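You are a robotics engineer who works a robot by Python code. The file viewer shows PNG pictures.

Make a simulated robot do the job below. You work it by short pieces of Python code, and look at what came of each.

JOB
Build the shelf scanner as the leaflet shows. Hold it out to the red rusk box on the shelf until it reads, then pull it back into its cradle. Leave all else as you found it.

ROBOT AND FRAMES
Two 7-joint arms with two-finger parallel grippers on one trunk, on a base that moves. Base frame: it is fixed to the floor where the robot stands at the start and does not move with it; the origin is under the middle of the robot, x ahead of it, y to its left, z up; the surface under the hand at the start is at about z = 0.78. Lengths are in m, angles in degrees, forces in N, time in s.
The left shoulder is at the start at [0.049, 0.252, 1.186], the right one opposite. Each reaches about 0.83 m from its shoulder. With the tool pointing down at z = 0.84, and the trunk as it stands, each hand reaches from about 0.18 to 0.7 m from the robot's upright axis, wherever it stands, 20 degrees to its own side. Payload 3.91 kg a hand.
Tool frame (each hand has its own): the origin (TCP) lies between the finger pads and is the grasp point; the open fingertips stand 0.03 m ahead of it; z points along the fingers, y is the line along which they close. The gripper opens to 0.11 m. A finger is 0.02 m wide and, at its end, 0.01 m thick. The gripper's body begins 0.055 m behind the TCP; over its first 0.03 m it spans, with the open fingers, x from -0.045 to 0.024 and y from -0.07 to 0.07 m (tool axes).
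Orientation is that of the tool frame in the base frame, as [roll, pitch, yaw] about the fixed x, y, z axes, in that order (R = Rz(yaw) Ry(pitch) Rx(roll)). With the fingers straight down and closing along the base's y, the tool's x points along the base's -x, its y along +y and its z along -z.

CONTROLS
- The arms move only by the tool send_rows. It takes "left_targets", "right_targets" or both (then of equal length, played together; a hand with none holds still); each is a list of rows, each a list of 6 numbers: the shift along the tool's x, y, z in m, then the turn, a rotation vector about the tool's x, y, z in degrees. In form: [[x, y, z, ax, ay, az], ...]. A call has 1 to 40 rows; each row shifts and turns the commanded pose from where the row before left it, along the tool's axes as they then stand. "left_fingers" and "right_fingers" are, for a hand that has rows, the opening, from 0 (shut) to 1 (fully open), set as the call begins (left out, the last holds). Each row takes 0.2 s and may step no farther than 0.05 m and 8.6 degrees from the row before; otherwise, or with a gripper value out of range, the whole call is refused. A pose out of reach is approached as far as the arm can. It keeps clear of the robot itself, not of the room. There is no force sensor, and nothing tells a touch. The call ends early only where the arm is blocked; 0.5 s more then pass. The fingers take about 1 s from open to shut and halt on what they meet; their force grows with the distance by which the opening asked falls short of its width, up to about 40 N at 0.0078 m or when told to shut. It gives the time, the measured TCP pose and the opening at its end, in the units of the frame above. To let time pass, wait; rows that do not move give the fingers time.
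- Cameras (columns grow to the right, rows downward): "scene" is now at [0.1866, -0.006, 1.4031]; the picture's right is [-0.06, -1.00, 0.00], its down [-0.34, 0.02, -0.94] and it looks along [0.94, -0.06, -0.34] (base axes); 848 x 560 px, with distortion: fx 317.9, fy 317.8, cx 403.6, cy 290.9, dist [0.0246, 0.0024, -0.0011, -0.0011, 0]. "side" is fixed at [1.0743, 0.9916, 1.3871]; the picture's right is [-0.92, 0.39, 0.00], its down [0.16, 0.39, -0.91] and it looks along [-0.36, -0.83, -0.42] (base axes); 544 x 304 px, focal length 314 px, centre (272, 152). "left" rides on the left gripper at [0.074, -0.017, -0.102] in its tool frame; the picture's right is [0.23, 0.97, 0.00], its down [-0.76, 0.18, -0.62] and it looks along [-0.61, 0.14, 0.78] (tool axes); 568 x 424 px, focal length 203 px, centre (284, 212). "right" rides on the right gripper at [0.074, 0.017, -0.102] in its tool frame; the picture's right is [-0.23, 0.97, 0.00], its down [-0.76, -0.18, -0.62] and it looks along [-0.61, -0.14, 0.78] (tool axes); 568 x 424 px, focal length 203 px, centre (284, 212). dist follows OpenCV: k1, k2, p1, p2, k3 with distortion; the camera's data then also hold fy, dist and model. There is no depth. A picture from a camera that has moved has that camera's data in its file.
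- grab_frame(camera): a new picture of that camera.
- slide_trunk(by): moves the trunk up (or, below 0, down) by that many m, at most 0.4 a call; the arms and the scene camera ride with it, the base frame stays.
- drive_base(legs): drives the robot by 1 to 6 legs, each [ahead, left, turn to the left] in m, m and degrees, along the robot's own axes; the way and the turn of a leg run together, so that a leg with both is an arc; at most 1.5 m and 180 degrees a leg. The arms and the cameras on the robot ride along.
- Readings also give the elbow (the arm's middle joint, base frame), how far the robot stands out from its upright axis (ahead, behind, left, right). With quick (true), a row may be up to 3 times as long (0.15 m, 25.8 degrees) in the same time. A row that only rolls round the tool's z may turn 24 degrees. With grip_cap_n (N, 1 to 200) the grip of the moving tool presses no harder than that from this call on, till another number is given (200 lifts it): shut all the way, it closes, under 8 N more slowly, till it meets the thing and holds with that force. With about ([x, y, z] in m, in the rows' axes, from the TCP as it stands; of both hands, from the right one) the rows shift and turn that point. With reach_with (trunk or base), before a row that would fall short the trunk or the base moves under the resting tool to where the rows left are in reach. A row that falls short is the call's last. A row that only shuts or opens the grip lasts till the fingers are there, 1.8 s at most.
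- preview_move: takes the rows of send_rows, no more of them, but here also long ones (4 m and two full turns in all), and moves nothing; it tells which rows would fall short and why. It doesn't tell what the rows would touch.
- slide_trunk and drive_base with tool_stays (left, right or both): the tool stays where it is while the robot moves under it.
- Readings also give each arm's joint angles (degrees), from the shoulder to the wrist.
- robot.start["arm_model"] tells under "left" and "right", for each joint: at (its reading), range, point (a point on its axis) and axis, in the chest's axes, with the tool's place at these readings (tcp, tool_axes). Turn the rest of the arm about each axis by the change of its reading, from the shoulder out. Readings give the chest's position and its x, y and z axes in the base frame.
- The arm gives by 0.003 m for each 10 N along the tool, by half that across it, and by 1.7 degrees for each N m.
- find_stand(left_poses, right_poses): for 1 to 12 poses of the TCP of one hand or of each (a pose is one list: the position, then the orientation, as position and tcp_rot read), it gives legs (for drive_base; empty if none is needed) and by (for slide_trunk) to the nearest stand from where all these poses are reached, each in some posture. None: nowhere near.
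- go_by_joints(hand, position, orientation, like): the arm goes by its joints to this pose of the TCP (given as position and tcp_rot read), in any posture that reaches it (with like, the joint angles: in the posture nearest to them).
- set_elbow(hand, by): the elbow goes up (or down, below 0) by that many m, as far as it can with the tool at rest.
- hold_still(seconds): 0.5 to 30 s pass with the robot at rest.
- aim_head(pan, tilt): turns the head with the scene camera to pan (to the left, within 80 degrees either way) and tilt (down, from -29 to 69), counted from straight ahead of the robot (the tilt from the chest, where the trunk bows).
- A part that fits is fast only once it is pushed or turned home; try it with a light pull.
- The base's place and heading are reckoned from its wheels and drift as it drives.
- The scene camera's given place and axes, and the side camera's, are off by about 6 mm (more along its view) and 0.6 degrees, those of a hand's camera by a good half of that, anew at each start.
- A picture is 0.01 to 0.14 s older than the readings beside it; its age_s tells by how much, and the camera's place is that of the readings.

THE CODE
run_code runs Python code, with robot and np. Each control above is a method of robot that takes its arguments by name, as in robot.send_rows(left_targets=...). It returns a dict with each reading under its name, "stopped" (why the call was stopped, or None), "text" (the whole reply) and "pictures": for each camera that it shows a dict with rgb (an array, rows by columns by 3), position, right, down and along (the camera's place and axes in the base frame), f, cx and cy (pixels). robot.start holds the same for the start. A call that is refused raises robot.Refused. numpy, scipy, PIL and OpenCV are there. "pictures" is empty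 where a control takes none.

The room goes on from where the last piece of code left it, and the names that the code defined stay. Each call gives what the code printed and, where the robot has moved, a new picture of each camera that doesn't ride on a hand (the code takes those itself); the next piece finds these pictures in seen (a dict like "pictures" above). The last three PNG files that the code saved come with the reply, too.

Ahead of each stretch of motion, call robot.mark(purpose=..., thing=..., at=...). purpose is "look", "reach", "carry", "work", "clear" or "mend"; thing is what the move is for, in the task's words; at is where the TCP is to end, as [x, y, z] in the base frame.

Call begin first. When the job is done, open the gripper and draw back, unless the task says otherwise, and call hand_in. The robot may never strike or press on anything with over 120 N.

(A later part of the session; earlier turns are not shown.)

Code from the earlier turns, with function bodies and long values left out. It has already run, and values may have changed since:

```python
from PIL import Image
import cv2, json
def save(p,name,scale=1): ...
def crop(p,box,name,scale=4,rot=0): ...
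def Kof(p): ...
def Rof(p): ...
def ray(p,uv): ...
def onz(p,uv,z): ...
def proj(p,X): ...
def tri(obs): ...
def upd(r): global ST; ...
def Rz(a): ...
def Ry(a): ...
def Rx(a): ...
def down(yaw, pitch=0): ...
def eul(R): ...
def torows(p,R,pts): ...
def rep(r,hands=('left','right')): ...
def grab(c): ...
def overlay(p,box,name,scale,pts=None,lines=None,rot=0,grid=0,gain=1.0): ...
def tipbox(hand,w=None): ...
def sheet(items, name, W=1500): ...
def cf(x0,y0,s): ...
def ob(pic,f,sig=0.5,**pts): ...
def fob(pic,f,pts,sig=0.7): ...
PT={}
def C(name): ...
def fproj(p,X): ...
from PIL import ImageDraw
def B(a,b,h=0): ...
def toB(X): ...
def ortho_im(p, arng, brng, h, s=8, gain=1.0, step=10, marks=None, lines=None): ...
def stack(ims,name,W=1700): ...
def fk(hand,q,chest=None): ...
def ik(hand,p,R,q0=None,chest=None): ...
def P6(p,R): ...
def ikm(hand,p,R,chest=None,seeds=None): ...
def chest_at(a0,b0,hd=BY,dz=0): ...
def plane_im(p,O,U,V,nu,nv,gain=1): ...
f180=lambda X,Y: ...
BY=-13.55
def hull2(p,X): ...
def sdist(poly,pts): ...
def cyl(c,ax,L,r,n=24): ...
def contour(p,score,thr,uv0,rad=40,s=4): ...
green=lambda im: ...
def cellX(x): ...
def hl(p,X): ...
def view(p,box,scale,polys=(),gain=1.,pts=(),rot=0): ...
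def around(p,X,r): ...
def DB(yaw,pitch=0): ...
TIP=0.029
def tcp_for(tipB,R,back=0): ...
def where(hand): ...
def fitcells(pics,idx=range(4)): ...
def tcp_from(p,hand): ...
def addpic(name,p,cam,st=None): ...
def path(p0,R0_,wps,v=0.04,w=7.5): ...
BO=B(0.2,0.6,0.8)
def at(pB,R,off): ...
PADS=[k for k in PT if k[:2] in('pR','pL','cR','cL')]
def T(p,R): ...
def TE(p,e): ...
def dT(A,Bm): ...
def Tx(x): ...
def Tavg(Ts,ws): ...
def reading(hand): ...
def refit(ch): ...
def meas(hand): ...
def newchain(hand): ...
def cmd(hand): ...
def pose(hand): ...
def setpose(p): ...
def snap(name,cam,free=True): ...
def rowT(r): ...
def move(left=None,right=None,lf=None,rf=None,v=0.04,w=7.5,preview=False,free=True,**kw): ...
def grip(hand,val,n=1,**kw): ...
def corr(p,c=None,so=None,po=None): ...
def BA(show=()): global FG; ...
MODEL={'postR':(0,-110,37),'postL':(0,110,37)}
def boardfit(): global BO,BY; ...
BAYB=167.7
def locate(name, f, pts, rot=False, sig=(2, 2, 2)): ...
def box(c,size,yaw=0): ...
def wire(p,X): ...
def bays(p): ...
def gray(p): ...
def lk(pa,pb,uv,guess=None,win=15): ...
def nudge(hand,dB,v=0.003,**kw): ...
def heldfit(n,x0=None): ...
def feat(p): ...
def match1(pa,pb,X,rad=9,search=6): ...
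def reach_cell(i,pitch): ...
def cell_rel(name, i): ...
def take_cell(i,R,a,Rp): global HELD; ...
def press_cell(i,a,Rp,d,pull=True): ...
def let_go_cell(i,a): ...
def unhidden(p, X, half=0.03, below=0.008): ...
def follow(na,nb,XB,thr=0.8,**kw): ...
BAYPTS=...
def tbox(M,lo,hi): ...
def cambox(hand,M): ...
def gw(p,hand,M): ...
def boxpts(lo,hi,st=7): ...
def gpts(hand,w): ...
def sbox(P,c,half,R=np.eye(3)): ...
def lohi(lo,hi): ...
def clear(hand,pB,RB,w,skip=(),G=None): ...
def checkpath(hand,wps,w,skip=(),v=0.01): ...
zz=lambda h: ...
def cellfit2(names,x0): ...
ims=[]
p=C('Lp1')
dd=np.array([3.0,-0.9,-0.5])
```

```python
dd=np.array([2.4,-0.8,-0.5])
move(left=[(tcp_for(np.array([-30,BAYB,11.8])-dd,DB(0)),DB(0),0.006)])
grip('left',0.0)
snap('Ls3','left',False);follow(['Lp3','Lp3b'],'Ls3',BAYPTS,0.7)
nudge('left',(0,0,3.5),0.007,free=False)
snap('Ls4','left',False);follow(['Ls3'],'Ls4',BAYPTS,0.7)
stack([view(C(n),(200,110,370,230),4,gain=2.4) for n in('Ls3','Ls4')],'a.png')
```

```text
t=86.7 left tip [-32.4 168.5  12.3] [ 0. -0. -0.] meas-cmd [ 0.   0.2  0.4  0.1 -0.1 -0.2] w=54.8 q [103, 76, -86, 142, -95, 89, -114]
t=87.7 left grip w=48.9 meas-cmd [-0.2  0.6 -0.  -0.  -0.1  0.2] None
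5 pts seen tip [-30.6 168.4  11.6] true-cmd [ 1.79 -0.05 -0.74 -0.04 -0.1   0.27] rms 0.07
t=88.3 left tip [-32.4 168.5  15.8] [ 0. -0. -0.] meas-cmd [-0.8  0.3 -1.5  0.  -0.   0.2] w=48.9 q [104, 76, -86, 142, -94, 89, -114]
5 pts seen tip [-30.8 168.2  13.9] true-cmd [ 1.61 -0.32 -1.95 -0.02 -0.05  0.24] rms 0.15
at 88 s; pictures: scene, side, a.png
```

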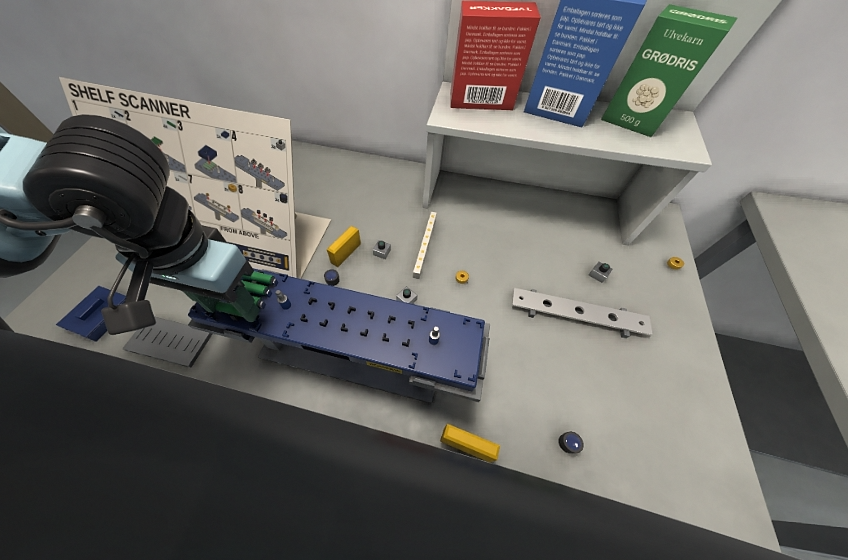

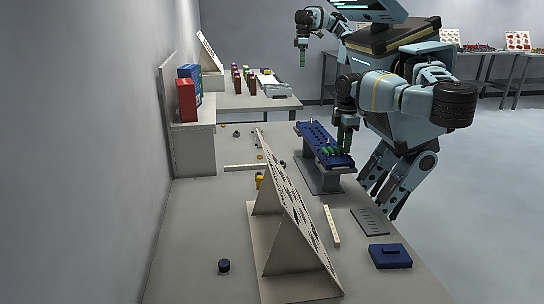

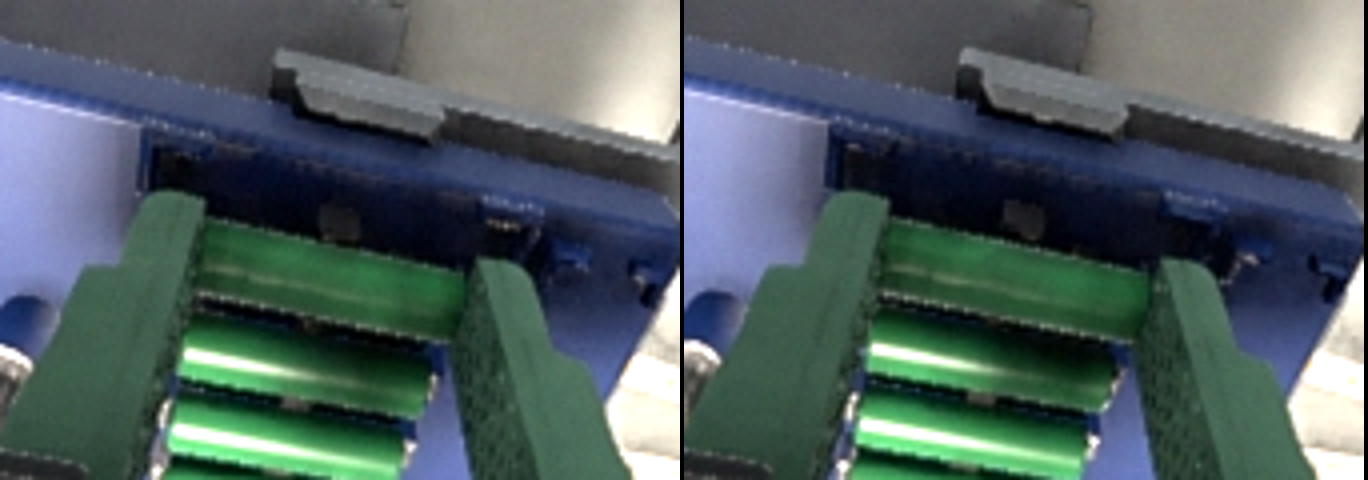

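```python
nudge('left',(0,0,3.0),0.007,free=False)
snap('Ls5','left',False);follow(['Ls3','Ls4'],'Ls5',BAYPTS,0.7)
def shifts(na,nb,uvs,rad=8):
    a,b=feat(C(na)),feat(C(nb));out={}
    for k,(u,v) in uvs.items():
        m=cv2.matchTemplate(b[v-rad-5:v+rad+6,u-rad-5:u+rad+6],a[v-rad:v+rad+1,u-rad:u+rad+1],cv2.TM_CCOEFF_NORMED);j,i=np.unravel_index(m[1:-1,1:-1].argmax(),(9,9));j+=1;i+=1
        sub=lambda a,b,c_:0.5*(a-c_)/(a-2*b+c_)
        out[k]=(round(float(i-5+sub(*m[j,i-1:i+2])),2),round(float(j-5+sub(*m[j-1:j+2,i])),2))
    print(na,nb,out)
U=dict(cell4=(282,176),cell3end=(246,200),cell2end=(243,218),lip=(271,126),clip=(285,164),corner=(360,176))
shifts('Ls3','Ls4',U);shifts('Ls3','Ls5',U)
stack([view(C(n),(200,110,370,230),4,gain=2.4) for n in('Ls3','Ls5')],'a.png')
```

```text
t=88.7 left tip [-32.4 168.5  18.8] [ 0. -0. -0.] meas-cmd [-1.1 -1.4 -1.   0.  -0.1  0.2] w=48.9 q [104, 75, -85, 142, -94, 90, -113]
5 pts seen tip [-30.6 167.2  17. ] true-cmd [ 1.8  -1.34 -1.83 -0.02 -0.08  0.29] rms 0.2
Ls3 Ls4 {'cell4': (2.85, 0.07), 'cell3end': (0.75, -1.35), 'cell2end': (0.63, -1.57), 'lip': (-0.01, -0.61), 'clip': (0.29, -0.29), 'corner': (-0.09, -1.95)}
Ls3 Ls5 {'cell4': (-1.57, -1.2), 'cell3end': (1.35, -3.93), 'cell2end': (2.01, -4.13), 'lip': (1.89, -1.75), 'clip': (1.73, -0.2), 'corner': (-0.63, -2.87)}
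at 89 s; pictures: scene, side, a.png
```

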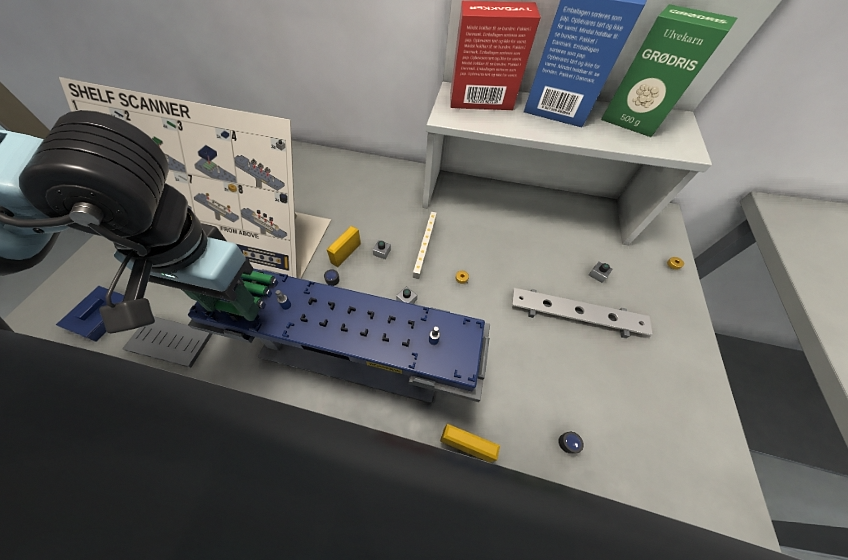

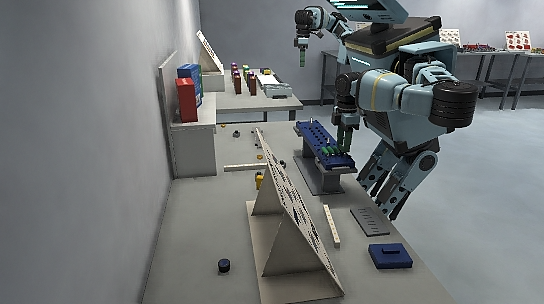

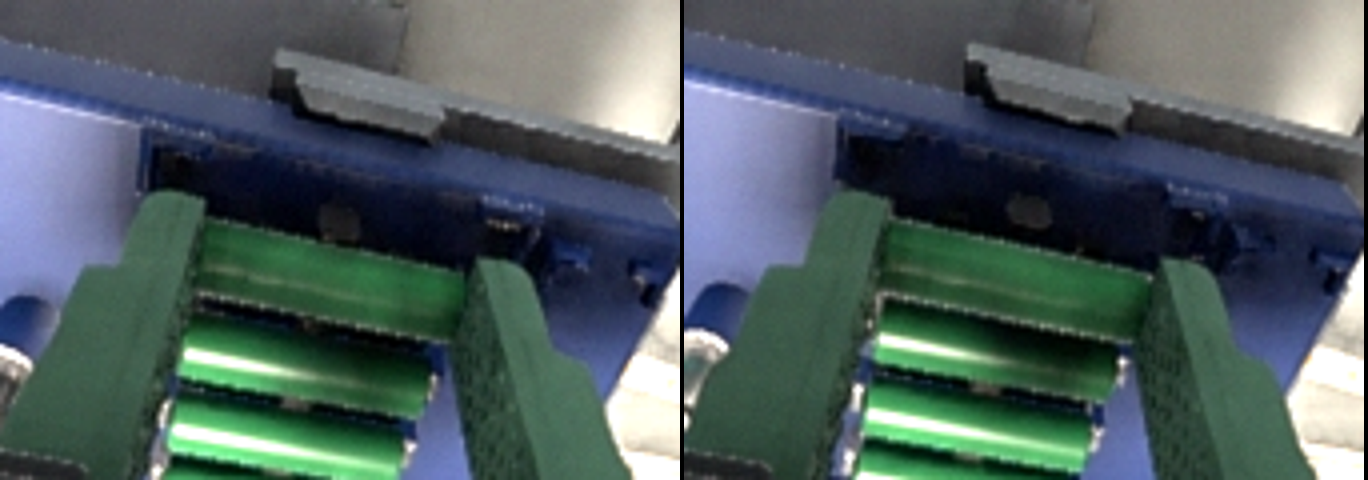

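```python
nudge('left',(0.3,1.0,-4),0.004,free=False)
snap('Ls6','left',False);follow(['Ls3','Ls4','Ls5'],'Ls6',BAYPTS,0.7)
nudge('left',(0,0,-14),0.004,free=False)
snap('Ls7','left',False);follow(['Ls3','Ls6'],'Ls7',BAYPTS,0.7)
nudge('left',(0,0,15),0.007,free=False)
snap('Ls8','left',False);follow(['Ls7','Ls3'],'Ls8',BAYPTS,0.7)
shifts('Ls7','Ls8',U)
stack([view(C(n),(225,130,335,230),5,[hl(C(n),cyl(B(a,BAYB,10),Rz(BY)@[0,1,0],0.05,0.007)) for a in(-30,-10,10)],2.4) for n in('Ls6','Ls7','Ls8')],'a.png')
```

```text
t=89.5 left tip [-32.1 169.5  14.8] [ 0. -0. -0.] meas-cmd [-0.3 -0.9  0.   0.  -0.   0.2] w=48.9 q [104, 76, -86, 142, -94, 89, -113]
5 pts seen tip [-29.9 168.2  14.3] true-cmd [ 2.17 -1.36 -0.52  0.   -0.02  0.19] rms 0.06
t=90.5 left tip [-32.1 169.5   0.8] [ 0. -0. -0.] meas-cmd [-1.1 -1.  10.2  0.  -0.4 -0.1] w=48.9 q [103, 75, -86, 141, -95, 89, -114]
5 pts seen tip [-30.3 167.9  11. ] true-cmd [ 1.66 -1.6  10.2   0.01 -0.35  0.02] rms 0.13
t=91.4 left tip [-32.1 169.5  15.8] [ 0. -0. -0.] meas-cmd [-0.1 -0.5  0.5  0.  -0.2  0.1] w=48.9 q [103, 76, -85, 141, -94, 90, -114]
5 pts seen tip [-28.9 168.3  15.1] true-cmd [ 3.18 -1.17 -0.72  0.   -0.16  0.15] rms 0.09
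Ls7 Ls8 {'cell4': (2.21, -0.22), 'cell3end': (0.91, -4.16), 'cell2end': (0.89, -4.23), 'lip': (0.47, -3.44), 'clip': (0.0, -0.1), 'corner': (-1.31, -4.03)}
at 91 s; pictures: scene, side, a.png
```

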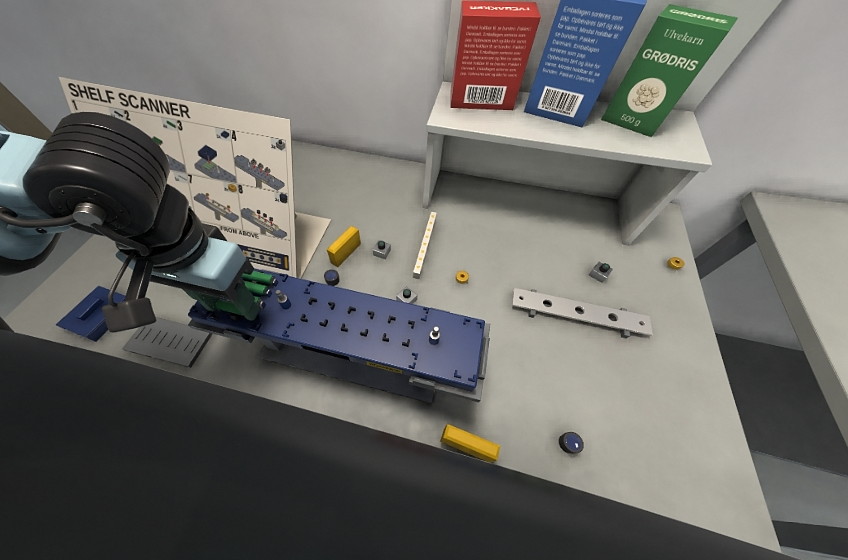

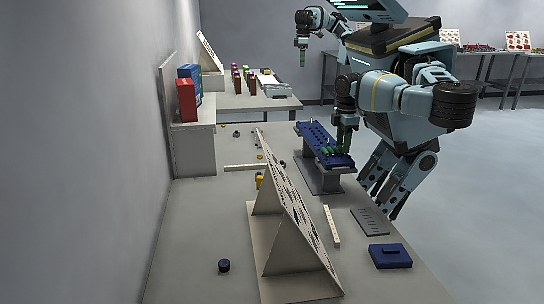

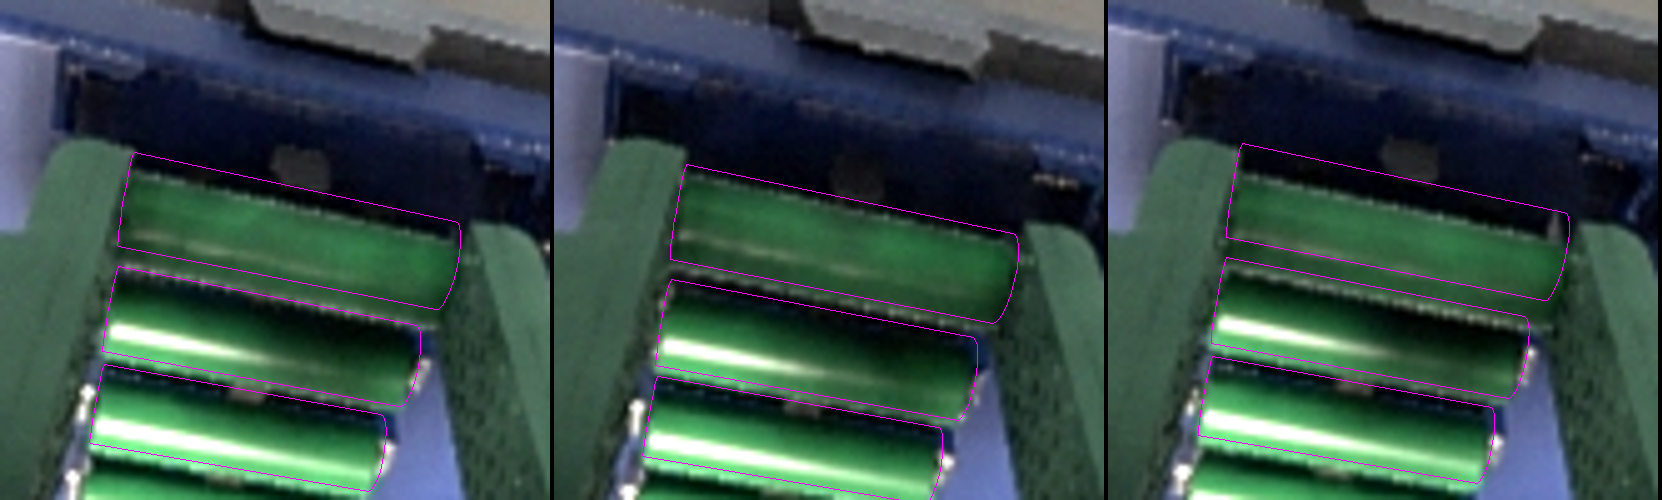

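```python
dd=np.array([2.6,-1.3,-0.7])
robot.mark(purpose='mend',thing='cell 4 (turn it end for end)',at=tcp_for((-30,BAYB,11),DB(180)).tolist())
tp_=lambda h,y:(tcp_for(np.array([-30,168.0,h])-dd,DB(y)),DB(y))
move(left=[tp_(32,0)+(0.01,)])
wl=[tp_(32,90),tp_(32,180)]
r=move(left=wl,w=22.6)
move(left=[tp_(21.5,180)+(0.006,)])
p=snap('Lt0','left');tp,tR=p['tcp']
view(p,(170,50,390,240),5.5,[hl(p,cyl(B(a,BAYB,9.5),Rz(BY)@[0,1,0],0.05,0.007)) for a in(-10,10,30)]+[hl(p,cyl(tp+tR@[0,0,0.03],tR[:,1],0.05,0.007))],2.2,pts=fproj(p,[PT[k] for k in PADS+['postL'] if k[0]=='c' or k=='postL'])).save('a.png')
```

```text
t=92.2 left tip [-32.6 169.3  32.8] [ 0. -0.  0.] meas-cmd [ 0.2 -0.3  1.3  0.1 -0.1  0.1] w=48.9 q [105, 76, -83, 142, -91, 92, -113]
t=94.3 left tip [-32.6 169.3  32.7] [ -0.  -0. 180.] meas-cmd [ 0.1 -0.3 -0.   0.   0.1 -0.3] w=48.9 q [107, 75, -84, 142, -90, 91, 66]
t=95.1 left tip [-32.6 169.2  22.2] [  0.  -0. 180.] meas-cmd [ 0.3 -1.5  0.2 -0.   0.  -0.2] w=48.9 q [105, 76, -85, 142, -92, 90, 66]
at 95 s; pictures: scene, side, a.png
```

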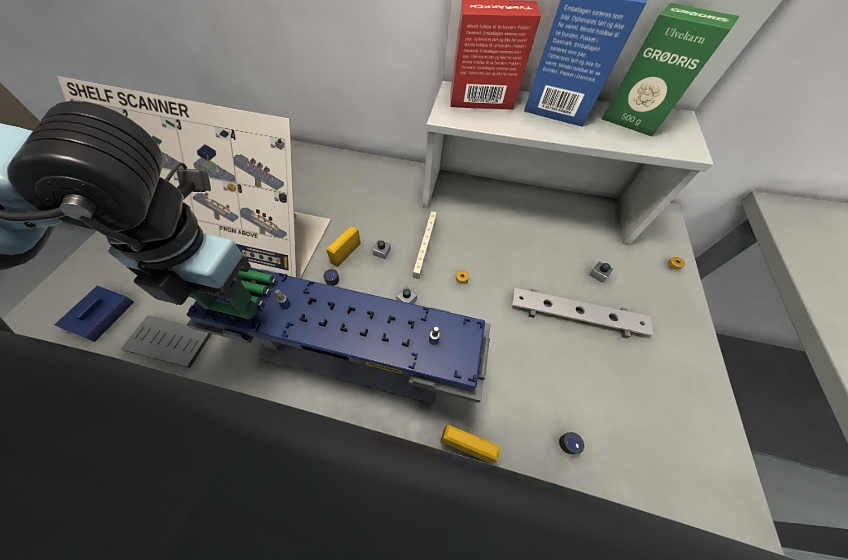

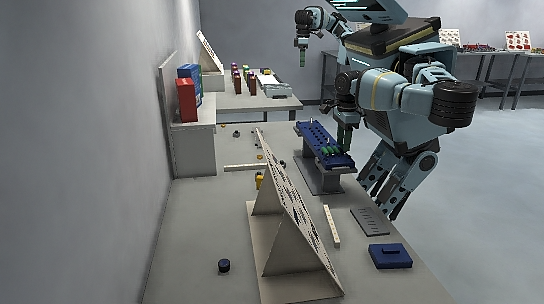

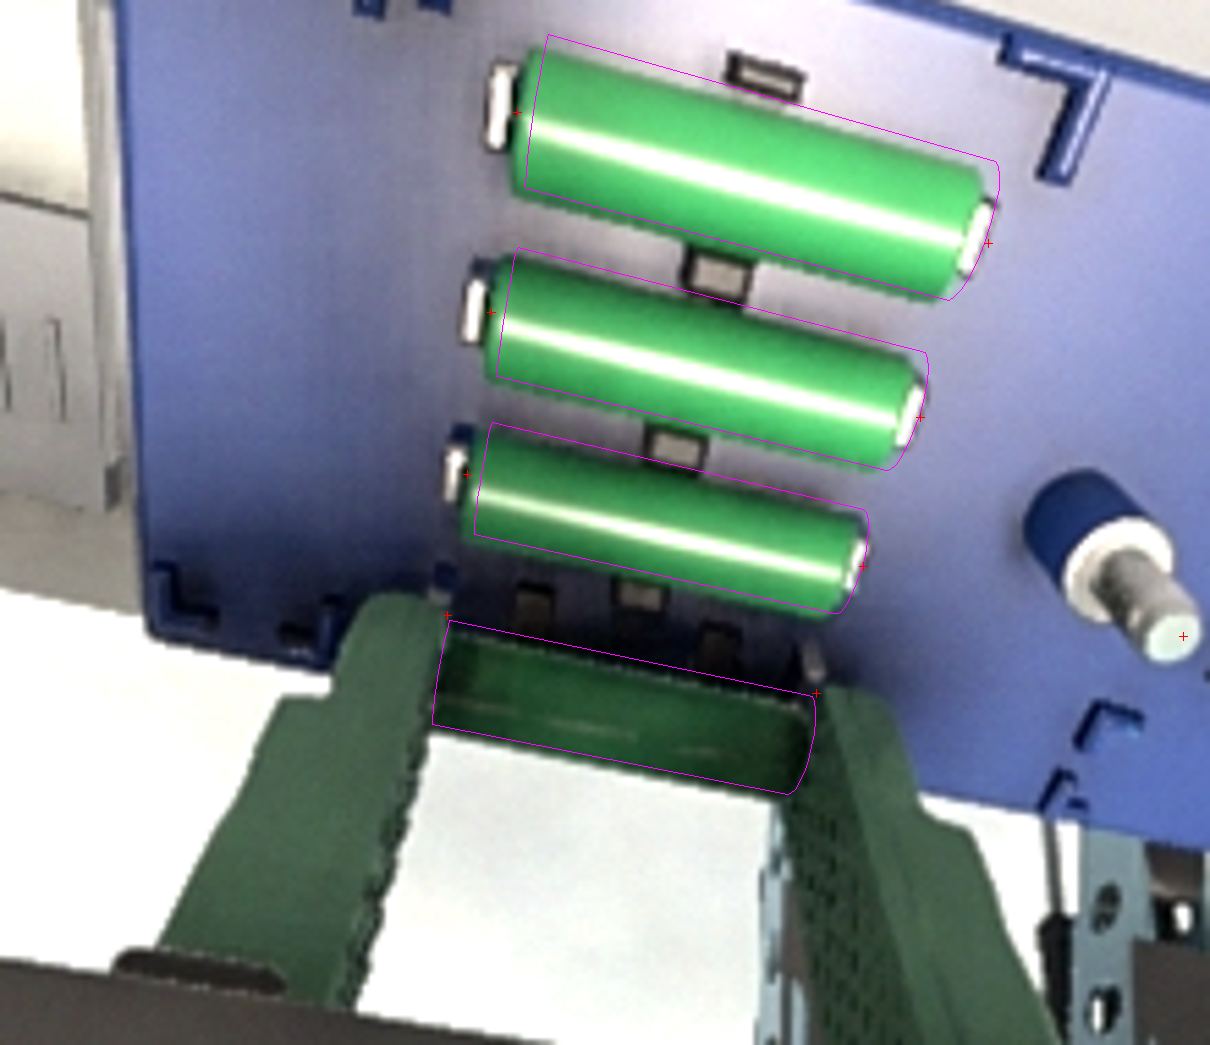

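```python
for i in range(4): MODEL['cR%d'%i]=(-30+20*i,140.5,9.6);MODEL['cL%d'%i]=(-30+20*i,194.9,9.6)
dd=locate('Lt0',cf(170,50,5.5),dict(cL3=(500,108),cL2=(475,310),cL1=(456,474),cR3=(978,240),cR2=(911,415),cR1=(857,563),postL=(1171,634)))
FARPTS=[(a,b,9) for a in(-10,10,30) for b in(140.5,194.9)]+[(0,BAYB,9),(20,BAYB,9),(39,BAYB,9),(46,132,3),(0,110,20),(0,110,37),(-28,92,3),(-41,233,3),(46,203,3)]
tp_=lambda h,a=-30:(tcp_for(np.array([a,BAYB,h])-dd,DB(180)),DB(180))
robot.mark(purpose='work',thing='cell 4',at=tp_(11)[0].tolist())
move(left=[tp_(10.5,-29.5)+(0.004,)],free=False)
snap('Lt1','left',False);follow(['Lt0'],'Lt1',FARPTS,0.7)
grip('left',0.5)
move(left=[tp_(22)+(0.006,)])
snap('Lt2','left');follow(['Lt0'],'Lt2',FARPTS,0.7)
stack([view(C(n),(225,110,335,210),7,[hl(C(n),cyl(B(a,BAYB,9.5),Rz(BY)@[0,1,0],0.05,0.007)) for a in(-30,-10,10)],2.4) for n in('Lt1','Lt2')],'a.png')
```

```text
seen tip [-32.3 167.5  22.1] true-cmd [ 0.28 -1.71 -0.06 -0.01  0.02 -0.11] rms 0.37
t=96.0 left tip [-29.8 169.4  10.6] [   0.    0. -180.] meas-cmd [ 1.2 -0.6  0.9 -0.   0.  -0.2] w=48.9 q [104, 75, -86, 141, -94, 89, 66]
15 pts seen tip [-29.  167.4  11.8] true-cmd [ 0.77 -2.06  1.25 -0.    0.02 -0.2 ] rms 0.31
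t=96.6 left grip w=54.7 meas-cmd [-0.5 -1.   0.6 -0.1 -0.1 -0.2] None
t=97.3 left tip [-30.3 169.4  22. ] [ -0.   0. 180.] meas-cmd [-0.   0.3 -1.   0.  -0.1 -0.3] w=54.8 q [105, 75, -85, 141, -92, 90, 66]
15 pts seen tip [-30.1 169.4  21.8] true-cmd [ 0.15  0.02 -0.2  -0.01 -0.03 -0.14] rms 0.15
at 97 s; pictures: scene, side, a.png
```

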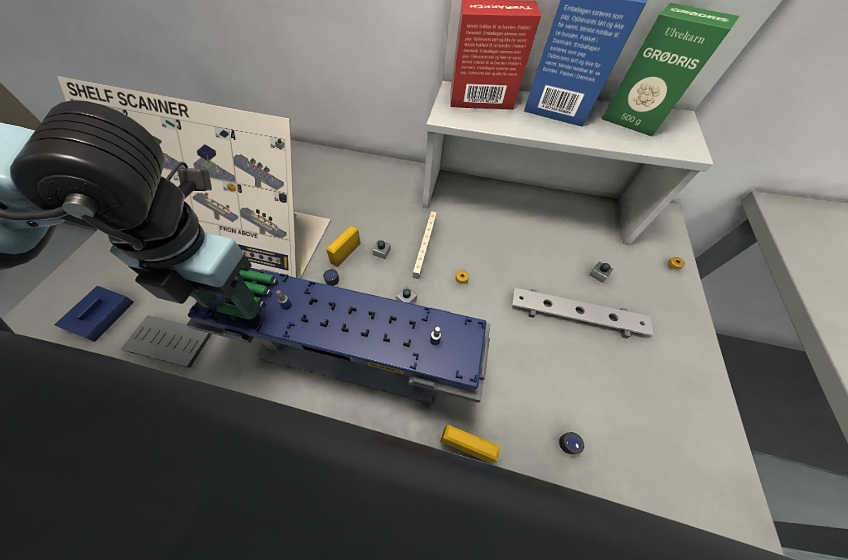

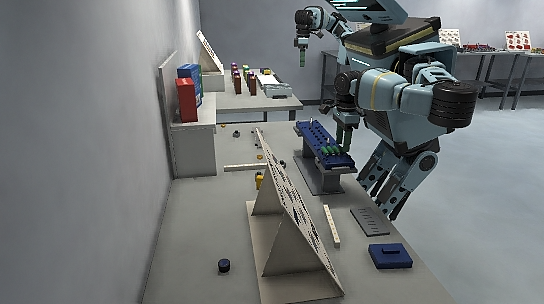

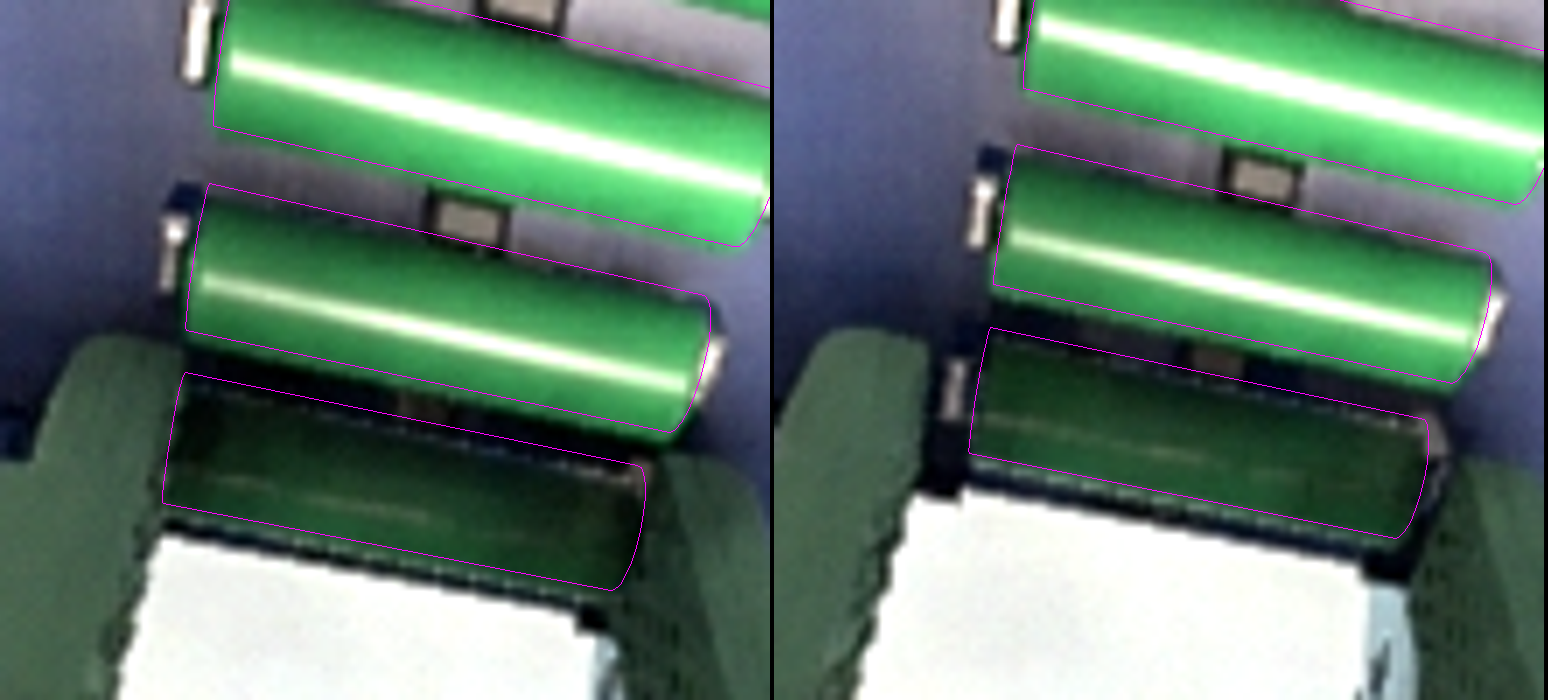

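```python
dd=np.array([0.3,-0.5,-0.2])
grip('left',0.22)
move(left=[tp_(4.0)+(0.004,)],free=False)
snap('Lt3','left',False);follow(['Lt2'],'Lt3',FARPTS,0.7)
move(left=[tp_(22)+(0.008,)])
grip('left',0.5)
snap('Lt4','left');d=follow(['Lt2'],'Lt4',FARPTS,0.7)
U2=dict(cell4=(285,177),cell4l=(258,168),cell3=(290,150),cell3end=(257,141))
shifts('Lt2','Lt4',U2)
stack([view(C(n),(225,110,335,210),7,[hl(C(n),cyl(B(a,BAYB,9.5),Rz(BY)@[0,1,0],0.05,0.007)) for a in(-30,-10,10)],2.4) for n in('Lt3','Lt4')],'a.png')
```

```text
t=98.1 left grip w=23.7 meas-cmd [ 0.1  0.4 -1.   0.  -0.1 -0.3] None
t=99.3 left tip [-30.3 168.2   4.2] [   0.    0. -180.] meas-cmd [ 0.5  0.9 14.   0.  -0.5 -0.2] w=23.7 q [104, 75, -85, 141, -94, 90, 66]
15 pts seen tip [-29.9 169.7  18.5] true-cmd [ 0.12  1.44 14.35  0.04 -0.53 -0.18] rms 0.12
t=100.3 left tip [-30.3 168.2  22.2] [  0.   0. 180.] meas-cmd [-0.   0.7  0.8  0.  -0.  -0.2] w=23.7 q [104, 75, -84, 141, -92, 91, 66]
t=101.1 left grip w=54.9 meas-cmd [ 0.1  0.3  0.5 -0.  -0.  -0.2] None
15 pts seen tip [-30.1 169.8  22.5] true-cmd [ 0.25  1.57  0.28  0.   -0.01 -0.16] rms 0.12
Lt2 Lt4 {'cell4': (-2.82, -1.02), 'cell4l': (0.41, -0.55), 'cell3': (1.41, -0.12), 'cell3end': (0.45, -0.19)}
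at 101 s; pictures: scene, side, a.png
```

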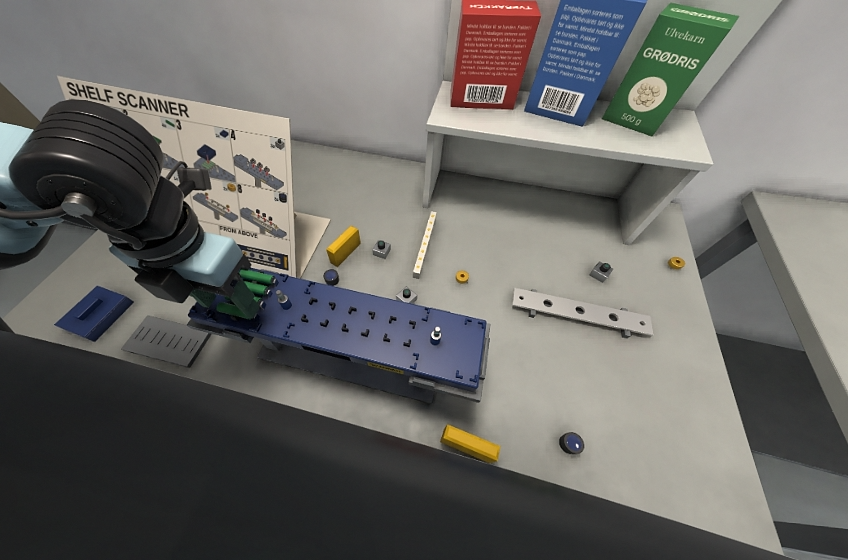

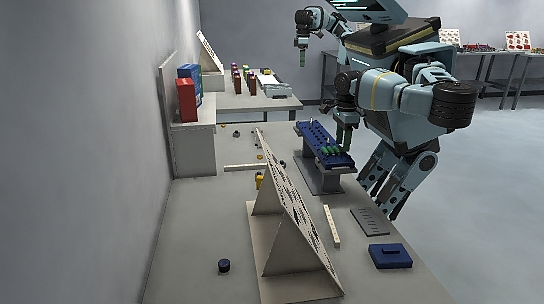

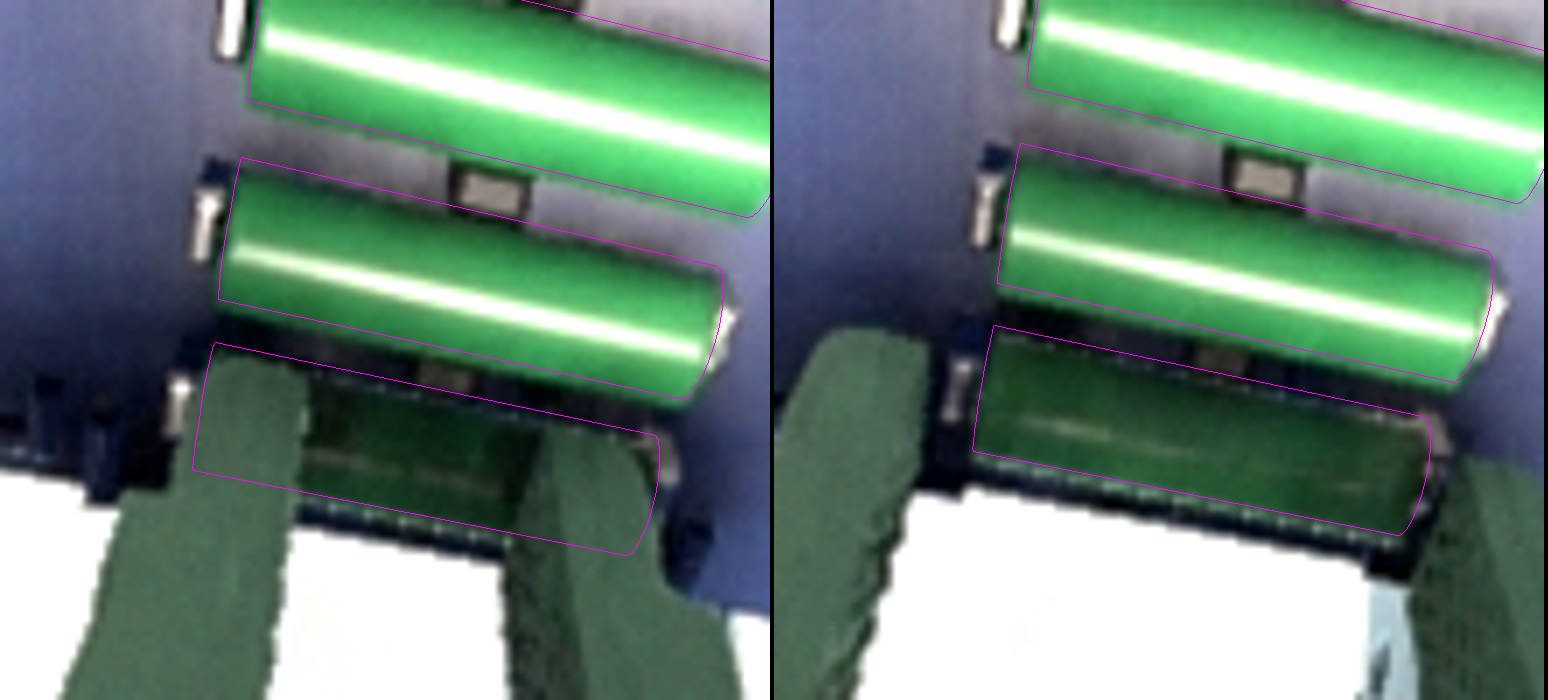

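```python
dd=np.array([0.3,0.8,0.2])
move(left=[tp_(12.3)+(0.006,)])
snap('Lt5','left');follow(['Lt1','Lt4'],'Lt5',FARPTS,0.7)
grip('left',0.0,grip_cap_n=18)
snap('Lt6','left',False);follow(['Lt5'],'Lt6',FARPTS,0.7)
nudge('left',(0,0,4.0),0.007,free=False)
snap('Lt7','left',False);follow(['Lt6'],'Lt7',FARPTS,0.7)
shifts('Lt6','Lt7',dict(cell4=(285,182),cell3=(290,155),cell3end=(253,146),cell2end=(257,118)))
stack([view(C(n),(225,110,335,210),5,[hl(C(n),cyl(B(a,BAYB,9.5),Rz(BY)@[0,1,0],0.05,0.007)) for a in(-30,-10,10)],2.4) for n in('Lt6','Lt7')],'a.png')
```

```text
t=102.1 left tip [-30.3 166.9  12.1] [ -0.   0. 180.] meas-cmd [ 0.  -0.2  0.6  0.  -0.1 -0.3] w=54.9 q [105, 75, -87, 141, -94, 89, 66]
15 pts seen tip [-29.9 167.7  13. ] true-cmd [ 0.41  0.86  0.9  -0.02 -0.06 -0.2 ] rms 0.14
t=102.8 left grip w=49.3 meas-cmd [ 0.1 -0.8 -0.1 -0.  -0.1 -0.2] None
15 pts seen tip [-29.6 167.5  12.4] true-cmd [ 0.69  0.65  0.32 -0.01 -0.08 -0.15] rms 0.11
t=103.4 left tip [-30.3 166.9  16.1] [ -0.   0. 180.] meas-cmd [ 0.2  0.2 -0.4 -0.  -0.1 -0.2] w=49.3 q [105, 75, -87, 141, -94, 89, 66]
15 pts seen tip [-29.4 167.6  16.1] true-cmd [ 0.85  0.7   0.02 -0.03 -0.09 -0.24] rms 0.18
Lt6 Lt7 {'cell4': (1.15, -2.79), 'cell3': (-0.05, -2.02), 'cell3end': (0.81, -1.99), 'cell2end': (0.66, -1.59)}
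at 103 s; pictures: scene, side, a.png
```

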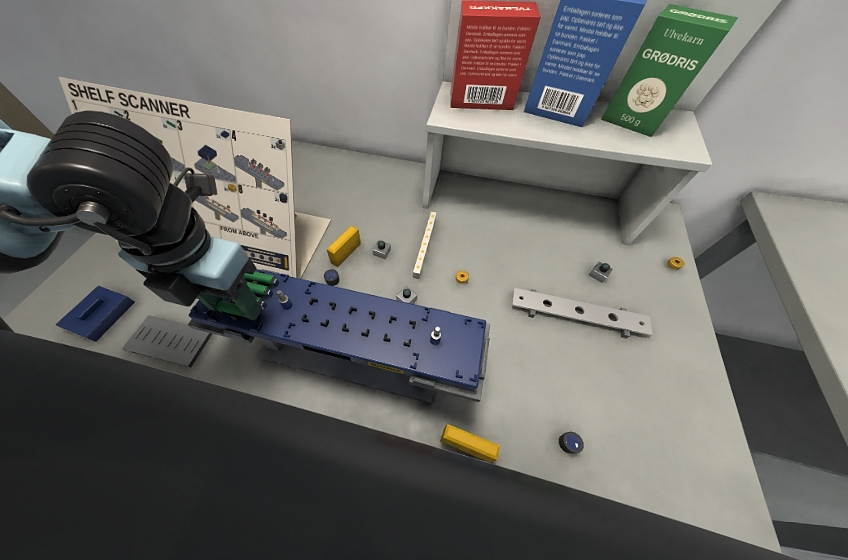

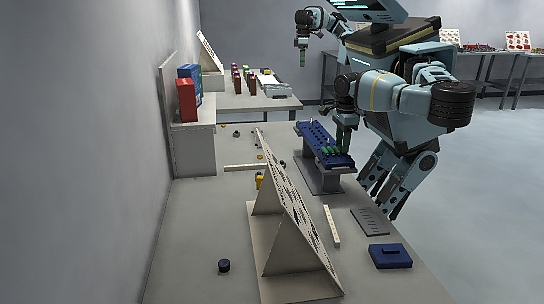

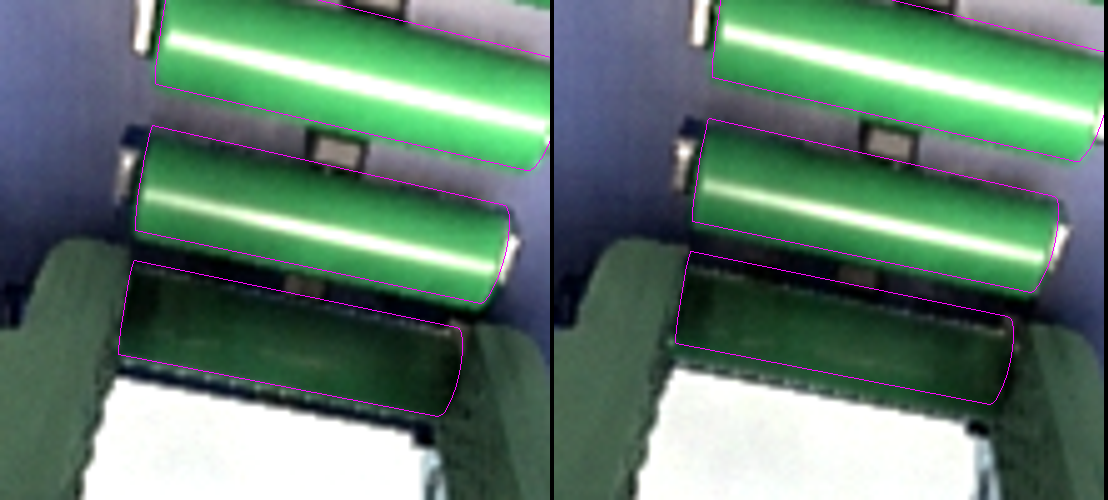

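```python
def prof(n,A,Bv,h):
    p=C(n);aa,bb=np.meshgrid(A,Bv,indexing='ij');X=BO+np.c_[aa.ravel(),bb.ravel(),np.full(aa.size,h)]@Rz(BY).T/1000
    uv=(fproj(p,X)-.5).reshape(aa.shape+(2,)).astype(np.float32)
    return cv2.remap(p['rgb'].astype(np.float32),uv[...,0],uv[...,1],cv2.INTER_CUBIC)
def plot(curves,x,W=760,H=300,title=''):
    im=Image.new('RGB',(W,H),'white');d=ImageDraw.Draw(im);mx=max(c.max() for _,c in curves);mn=min(c.min() for _,c in curves)
    fx=lambda v:(v-x[0])/(x[-1]-x[0])*(W-1)
    for t in range(int(np.ceil(x.min())),int(x.max())+1):
        d.line([fx(t),0,fx(t),H],fill=(200,200,200) if t%5==0 else (238,238,238))
        if t%5==0: d.text((fx(t)+1,H-12),str(t),fill='black')
    for i,((n,c),col) in enumerate(zip(curves,['red','blue','green','orange','purple','black'])):
        d.line([(fx(a),H-15-(v-mn)/(mx-mn)*(H-30)) for a,v in zip(x,c)],fill=col);d.text((5,5+12*i),n,fill=col)
    d.text((W//2,2),title,fill='black');return im
A=np.arange(-45,0,0.1);Bv=np.arange(176,188,0.5);ims=[]
for ns in(['Lt2','Lt4'],['Lt1','Lt5','Lt6'],['Ls0','Ls2'],['Lr3','Lp3b','Ls3','Ls7']):
    ims.append(plot([(n,np.log(prof(n,A,Bv if ns[0][1]=='t' else Bv-28,9.5)[...,1].mean(1)+5)) for n in ns],A))
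Bv=np.arange(185,200,0.1)
ims.append(plot([('a=%d'%a,(lambda v:v/v[:20].mean())(np.clip((lambda q:q[...,1]-q[...,2])(prof('Lt4',np.arange(a-2,a+2,.5),Bv,12)).mean(0),-10,999))) for a in(-30,-10,10,30)],Bv,title='left ends'))
Bv=np.arange(135,150,0.1)
ims.append(plot([('a=%d'%a,(lambda v:v/v[-20:].mean())(np.clip((lambda q:q[...,1]-q[...,2])(prof('Ls2',np.arange(a-2,a+2,.5),Bv,12)).mean(0),-10,999))) for a in(-30,-10,10,30)],Bv,title='right ends Ls2'))
stack(ims,'a.png')
```

```text
at 103 s; pictures: a.png
```

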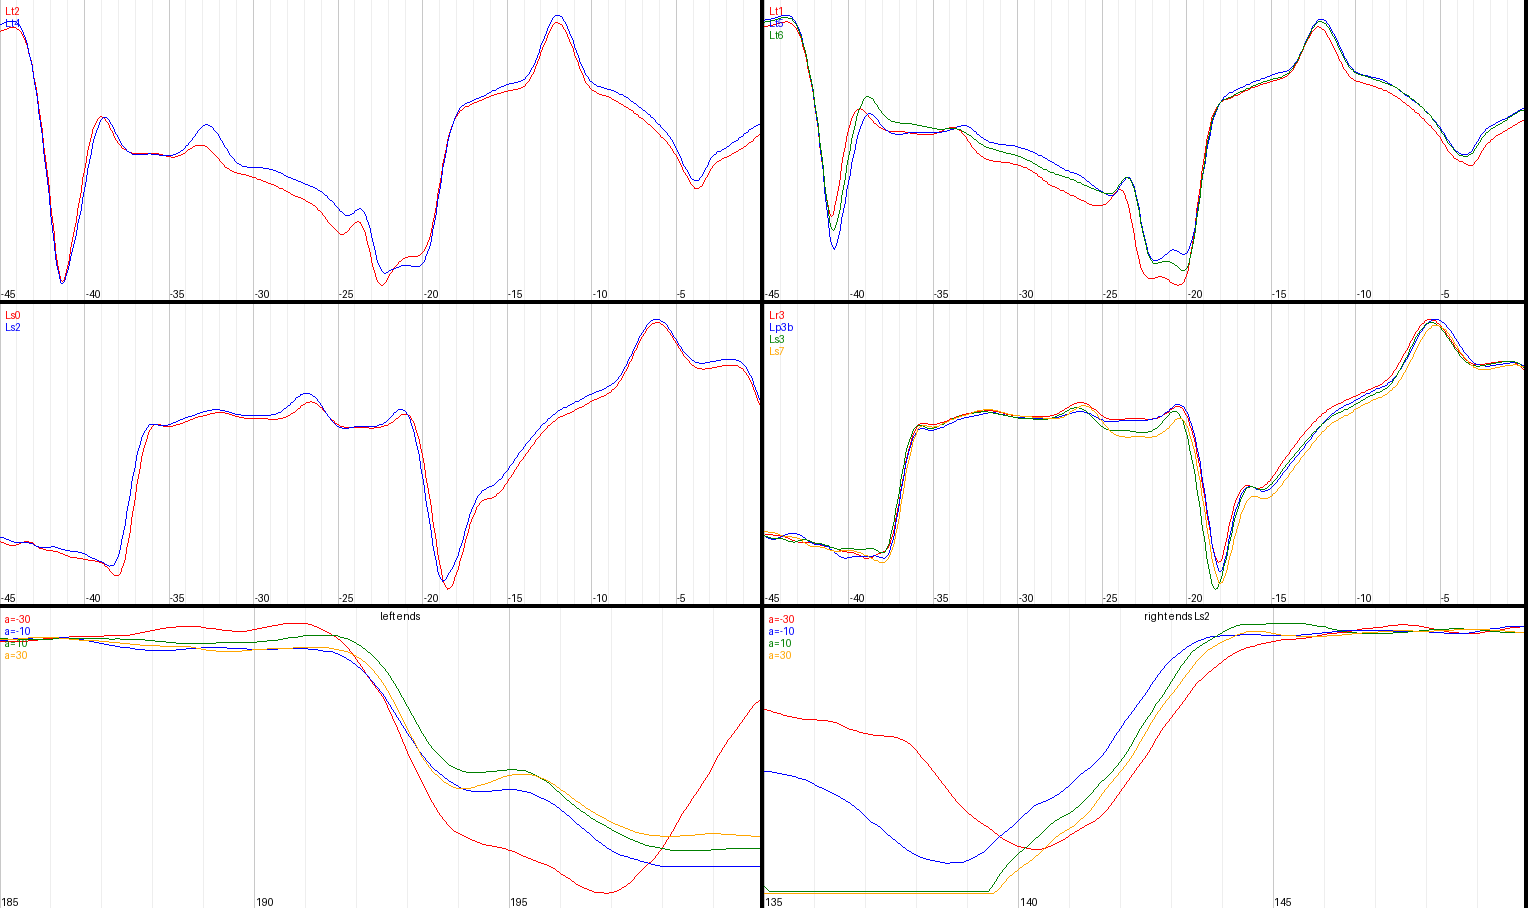

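```python
AX=np.array([-30,167.7,11.5]);dd=np.array([0.6,0.6,0.3])
def cp(pitch,up=0,depth=2.0): R=DB(180,pitch);return (B(*(AX-dd+[0,0,up]))-R[:,2]*(TIP+depth/1000),R)
def try_roll(tag,p_grip,p_press):
    robot.mark(purpose='mend',thing='cell 4 (roll it in its bay and press)',at=cp(p_press)[0].tolist())
    move(left=[cp(p_grip)+(0.012,)],w=7.0)
    grip('left',0.0,grip_cap_n=200)
    move(left=[cp(p_press,0.5)+(0.012,),cp(p_press,-9.5)+(0.004,)],w=7.0,free=False)
    snap(tag+'p','left',False);follow(['Lt1','Lt6'],tag+'p',FARPTS,0.65)
    move(left=[cp(p_press,3.5)+(0.007,)],free=False)
    snap(tag+'q','left',False);follow([tag+'p'],tag+'q',FARPTS,0.7)
    stack([view(C(n),(225,110,335,210),5,[hl(C(n),cyl(B(a,BAYB,9.5),Rz(BY)@[0,1,0],0.05,0.007)) for a in(-30,-10,10)],2.4) for n in(tag+'p',tag+'q')],'a.png')
nudge('left',(0,0,-4),0.005,free=False);grip('left',0.5)
try_roll('Lu',28,0)
```

```text
t=103.8 left tip [-30.3 166.9  12.1] [ -0.   0. 180.] meas-cmd [ 0.6  0.1  0.9 -0.  -0.  -0.2] w=49.3 q [104, 75, -87, 141, -94, 89, 66]
t=104.9 left grip w=55.3 meas-cmd [ 0.7  0.   1.  -0.  -0.1 -0.2] None
t=106.4 left tip [-29.6 167.1  13. ] [ -0. -28. 180.] meas-cmd [ 0.8  0.6 -0.1  0.1  0.2 -0.1] w=55.3 q [103, 63, -88, 119, -73, 102, 59]
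t=107.4 left grip w=48.8 meas-cmd [ 0.7  0.6 -0.1  0.   0.2 -0.1] None
t=109.4 left tip [-30.6 167.1   3.7] [   0.    0. -180.] meas-cmd [ 1.5  0.1  8.1  0.2 -0.3 -0.4] w=48.9 q [102, 75, -84, 141, -95, 90, 66]
15 pts seen tip [-28.4 167.6  11.8] true-cmd [ 2.01  0.4   8.14  0.22 -0.3  -0.39] rms 0.1
t=110.2 left tip [-30.6 167.1  16.7] [   0.    0. -180.] meas-cmd [ 0.8 -0.4 -0.4  0.   0.1 -0.2] w=48.8 q [104, 75, -86, 141, -94, 90, 66]
15 pts seen tip [-29.8 167.2  15.9] true-cmd [ 0.82  0.09 -0.81  0.04  0.15 -0.21] rms 0.14
at 110 s; pictures: scene, side, a.png
```

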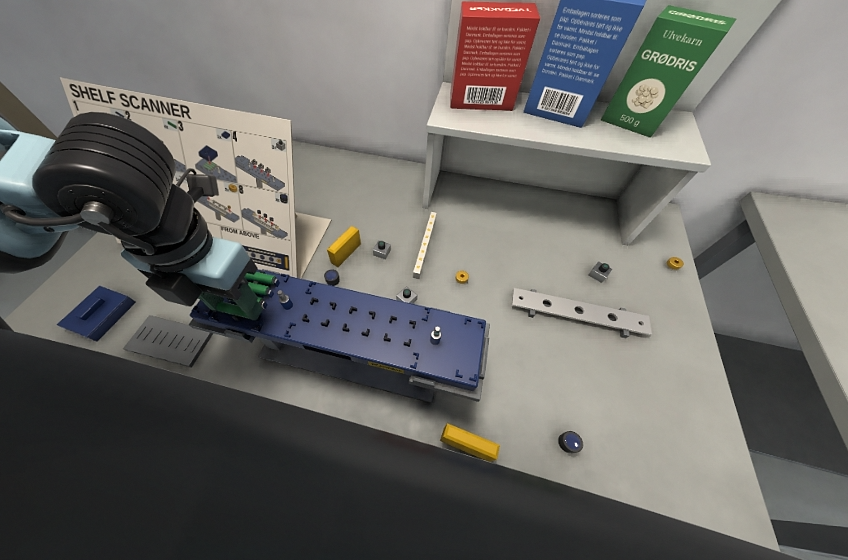

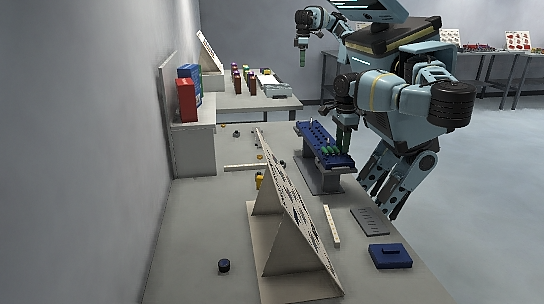

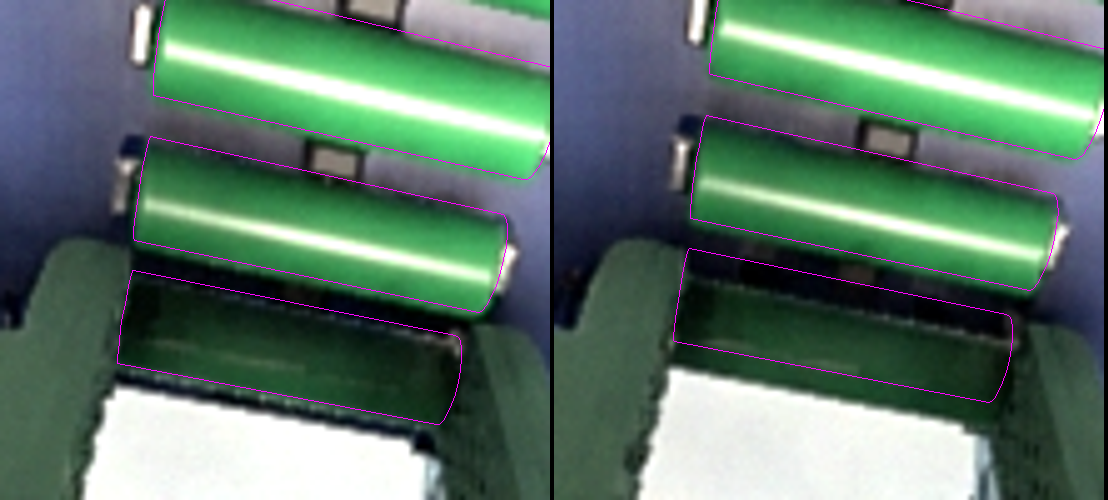

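```python
robot.mark(purpose='mend',thing='cell 3 (light pull, to compare)',at=tp_(13,-10)[0].tolist())
nudge('left',(0,0,-4.5),0.005,free=False);grip('left',0.5)
dd=np.array([0.8,0.3,0.0])
move(left=[tp_(15,-27)+(0.01,),tp_(15,-13)+(0.01,),tp_(13.2,-10)+(0.01,)])
grip('left',0.0,grip_cap_n=18)
snap('Lv0','left',False);follow(['Lt1','Lt6','Lt0'],'Lv0',FARPTS,0.65)
nudge('left',(0,0,4.0),0.007,free=False)
snap('Lv1','left',False);follow(['Lv0'],'Lv1',FARPTS,0.7)
stack([view(C(n),(225,110,335,230),5,[hl(C(n),cyl(B(a,BAYB,9.5),Rz(BY)@[0,1,0],0.05,0.007)) for a in(-30,-10,10)],2.4) for n in('Lv0','Lv1')],'a.png')
```

```text
t=110.8 left tip [-30.6 167.1  12.2] [   0.    0. -180.] meas-cmd [ 1.  -0.5 -1.   0.   0.1 -0.1] w=48.8 q [103, 74, -86, 141, -95, 89, 66]
t=111.4 left grip w=54.9 meas-cmd [ 0.2 -0.4  0.9 -0.   0.1 -0.2] None
t=112.7 left tip [-10.8 167.4  13.2] [  0.  -0. 180.] meas-cmd [ 1.2 -0.7 -0.6 -0.   0.1 -0.1] w=54.9 q [103, 73, -85, 137, -94, 89, 64]
t=113.3 left grip w=49.2 meas-cmd [ 0.9 -0.8 -0.5 -0.   0.1 -0.1] None
10 pts seen tip [-10.  168.1  12.5] true-cmd [ 0.77  0.72 -0.64 -0.08  0.09 -0.22] rms 1.45
t=113.9 left tip [-10.8 167.4  17.2] [  0.  -0. 180.] meas-cmd [ 0.4  0.3  0.1  0.   0.1 -0.2] w=49.2 q [103, 73, -85, 137, -94, 90, 64]
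10 pts seen tip [-10.  168.   16.6] true-cmd [ 0.84  0.66 -0.55  0.01  0.07 -0.19] rms 0.16
at 114 s; pictures: scene, side, a.png
```

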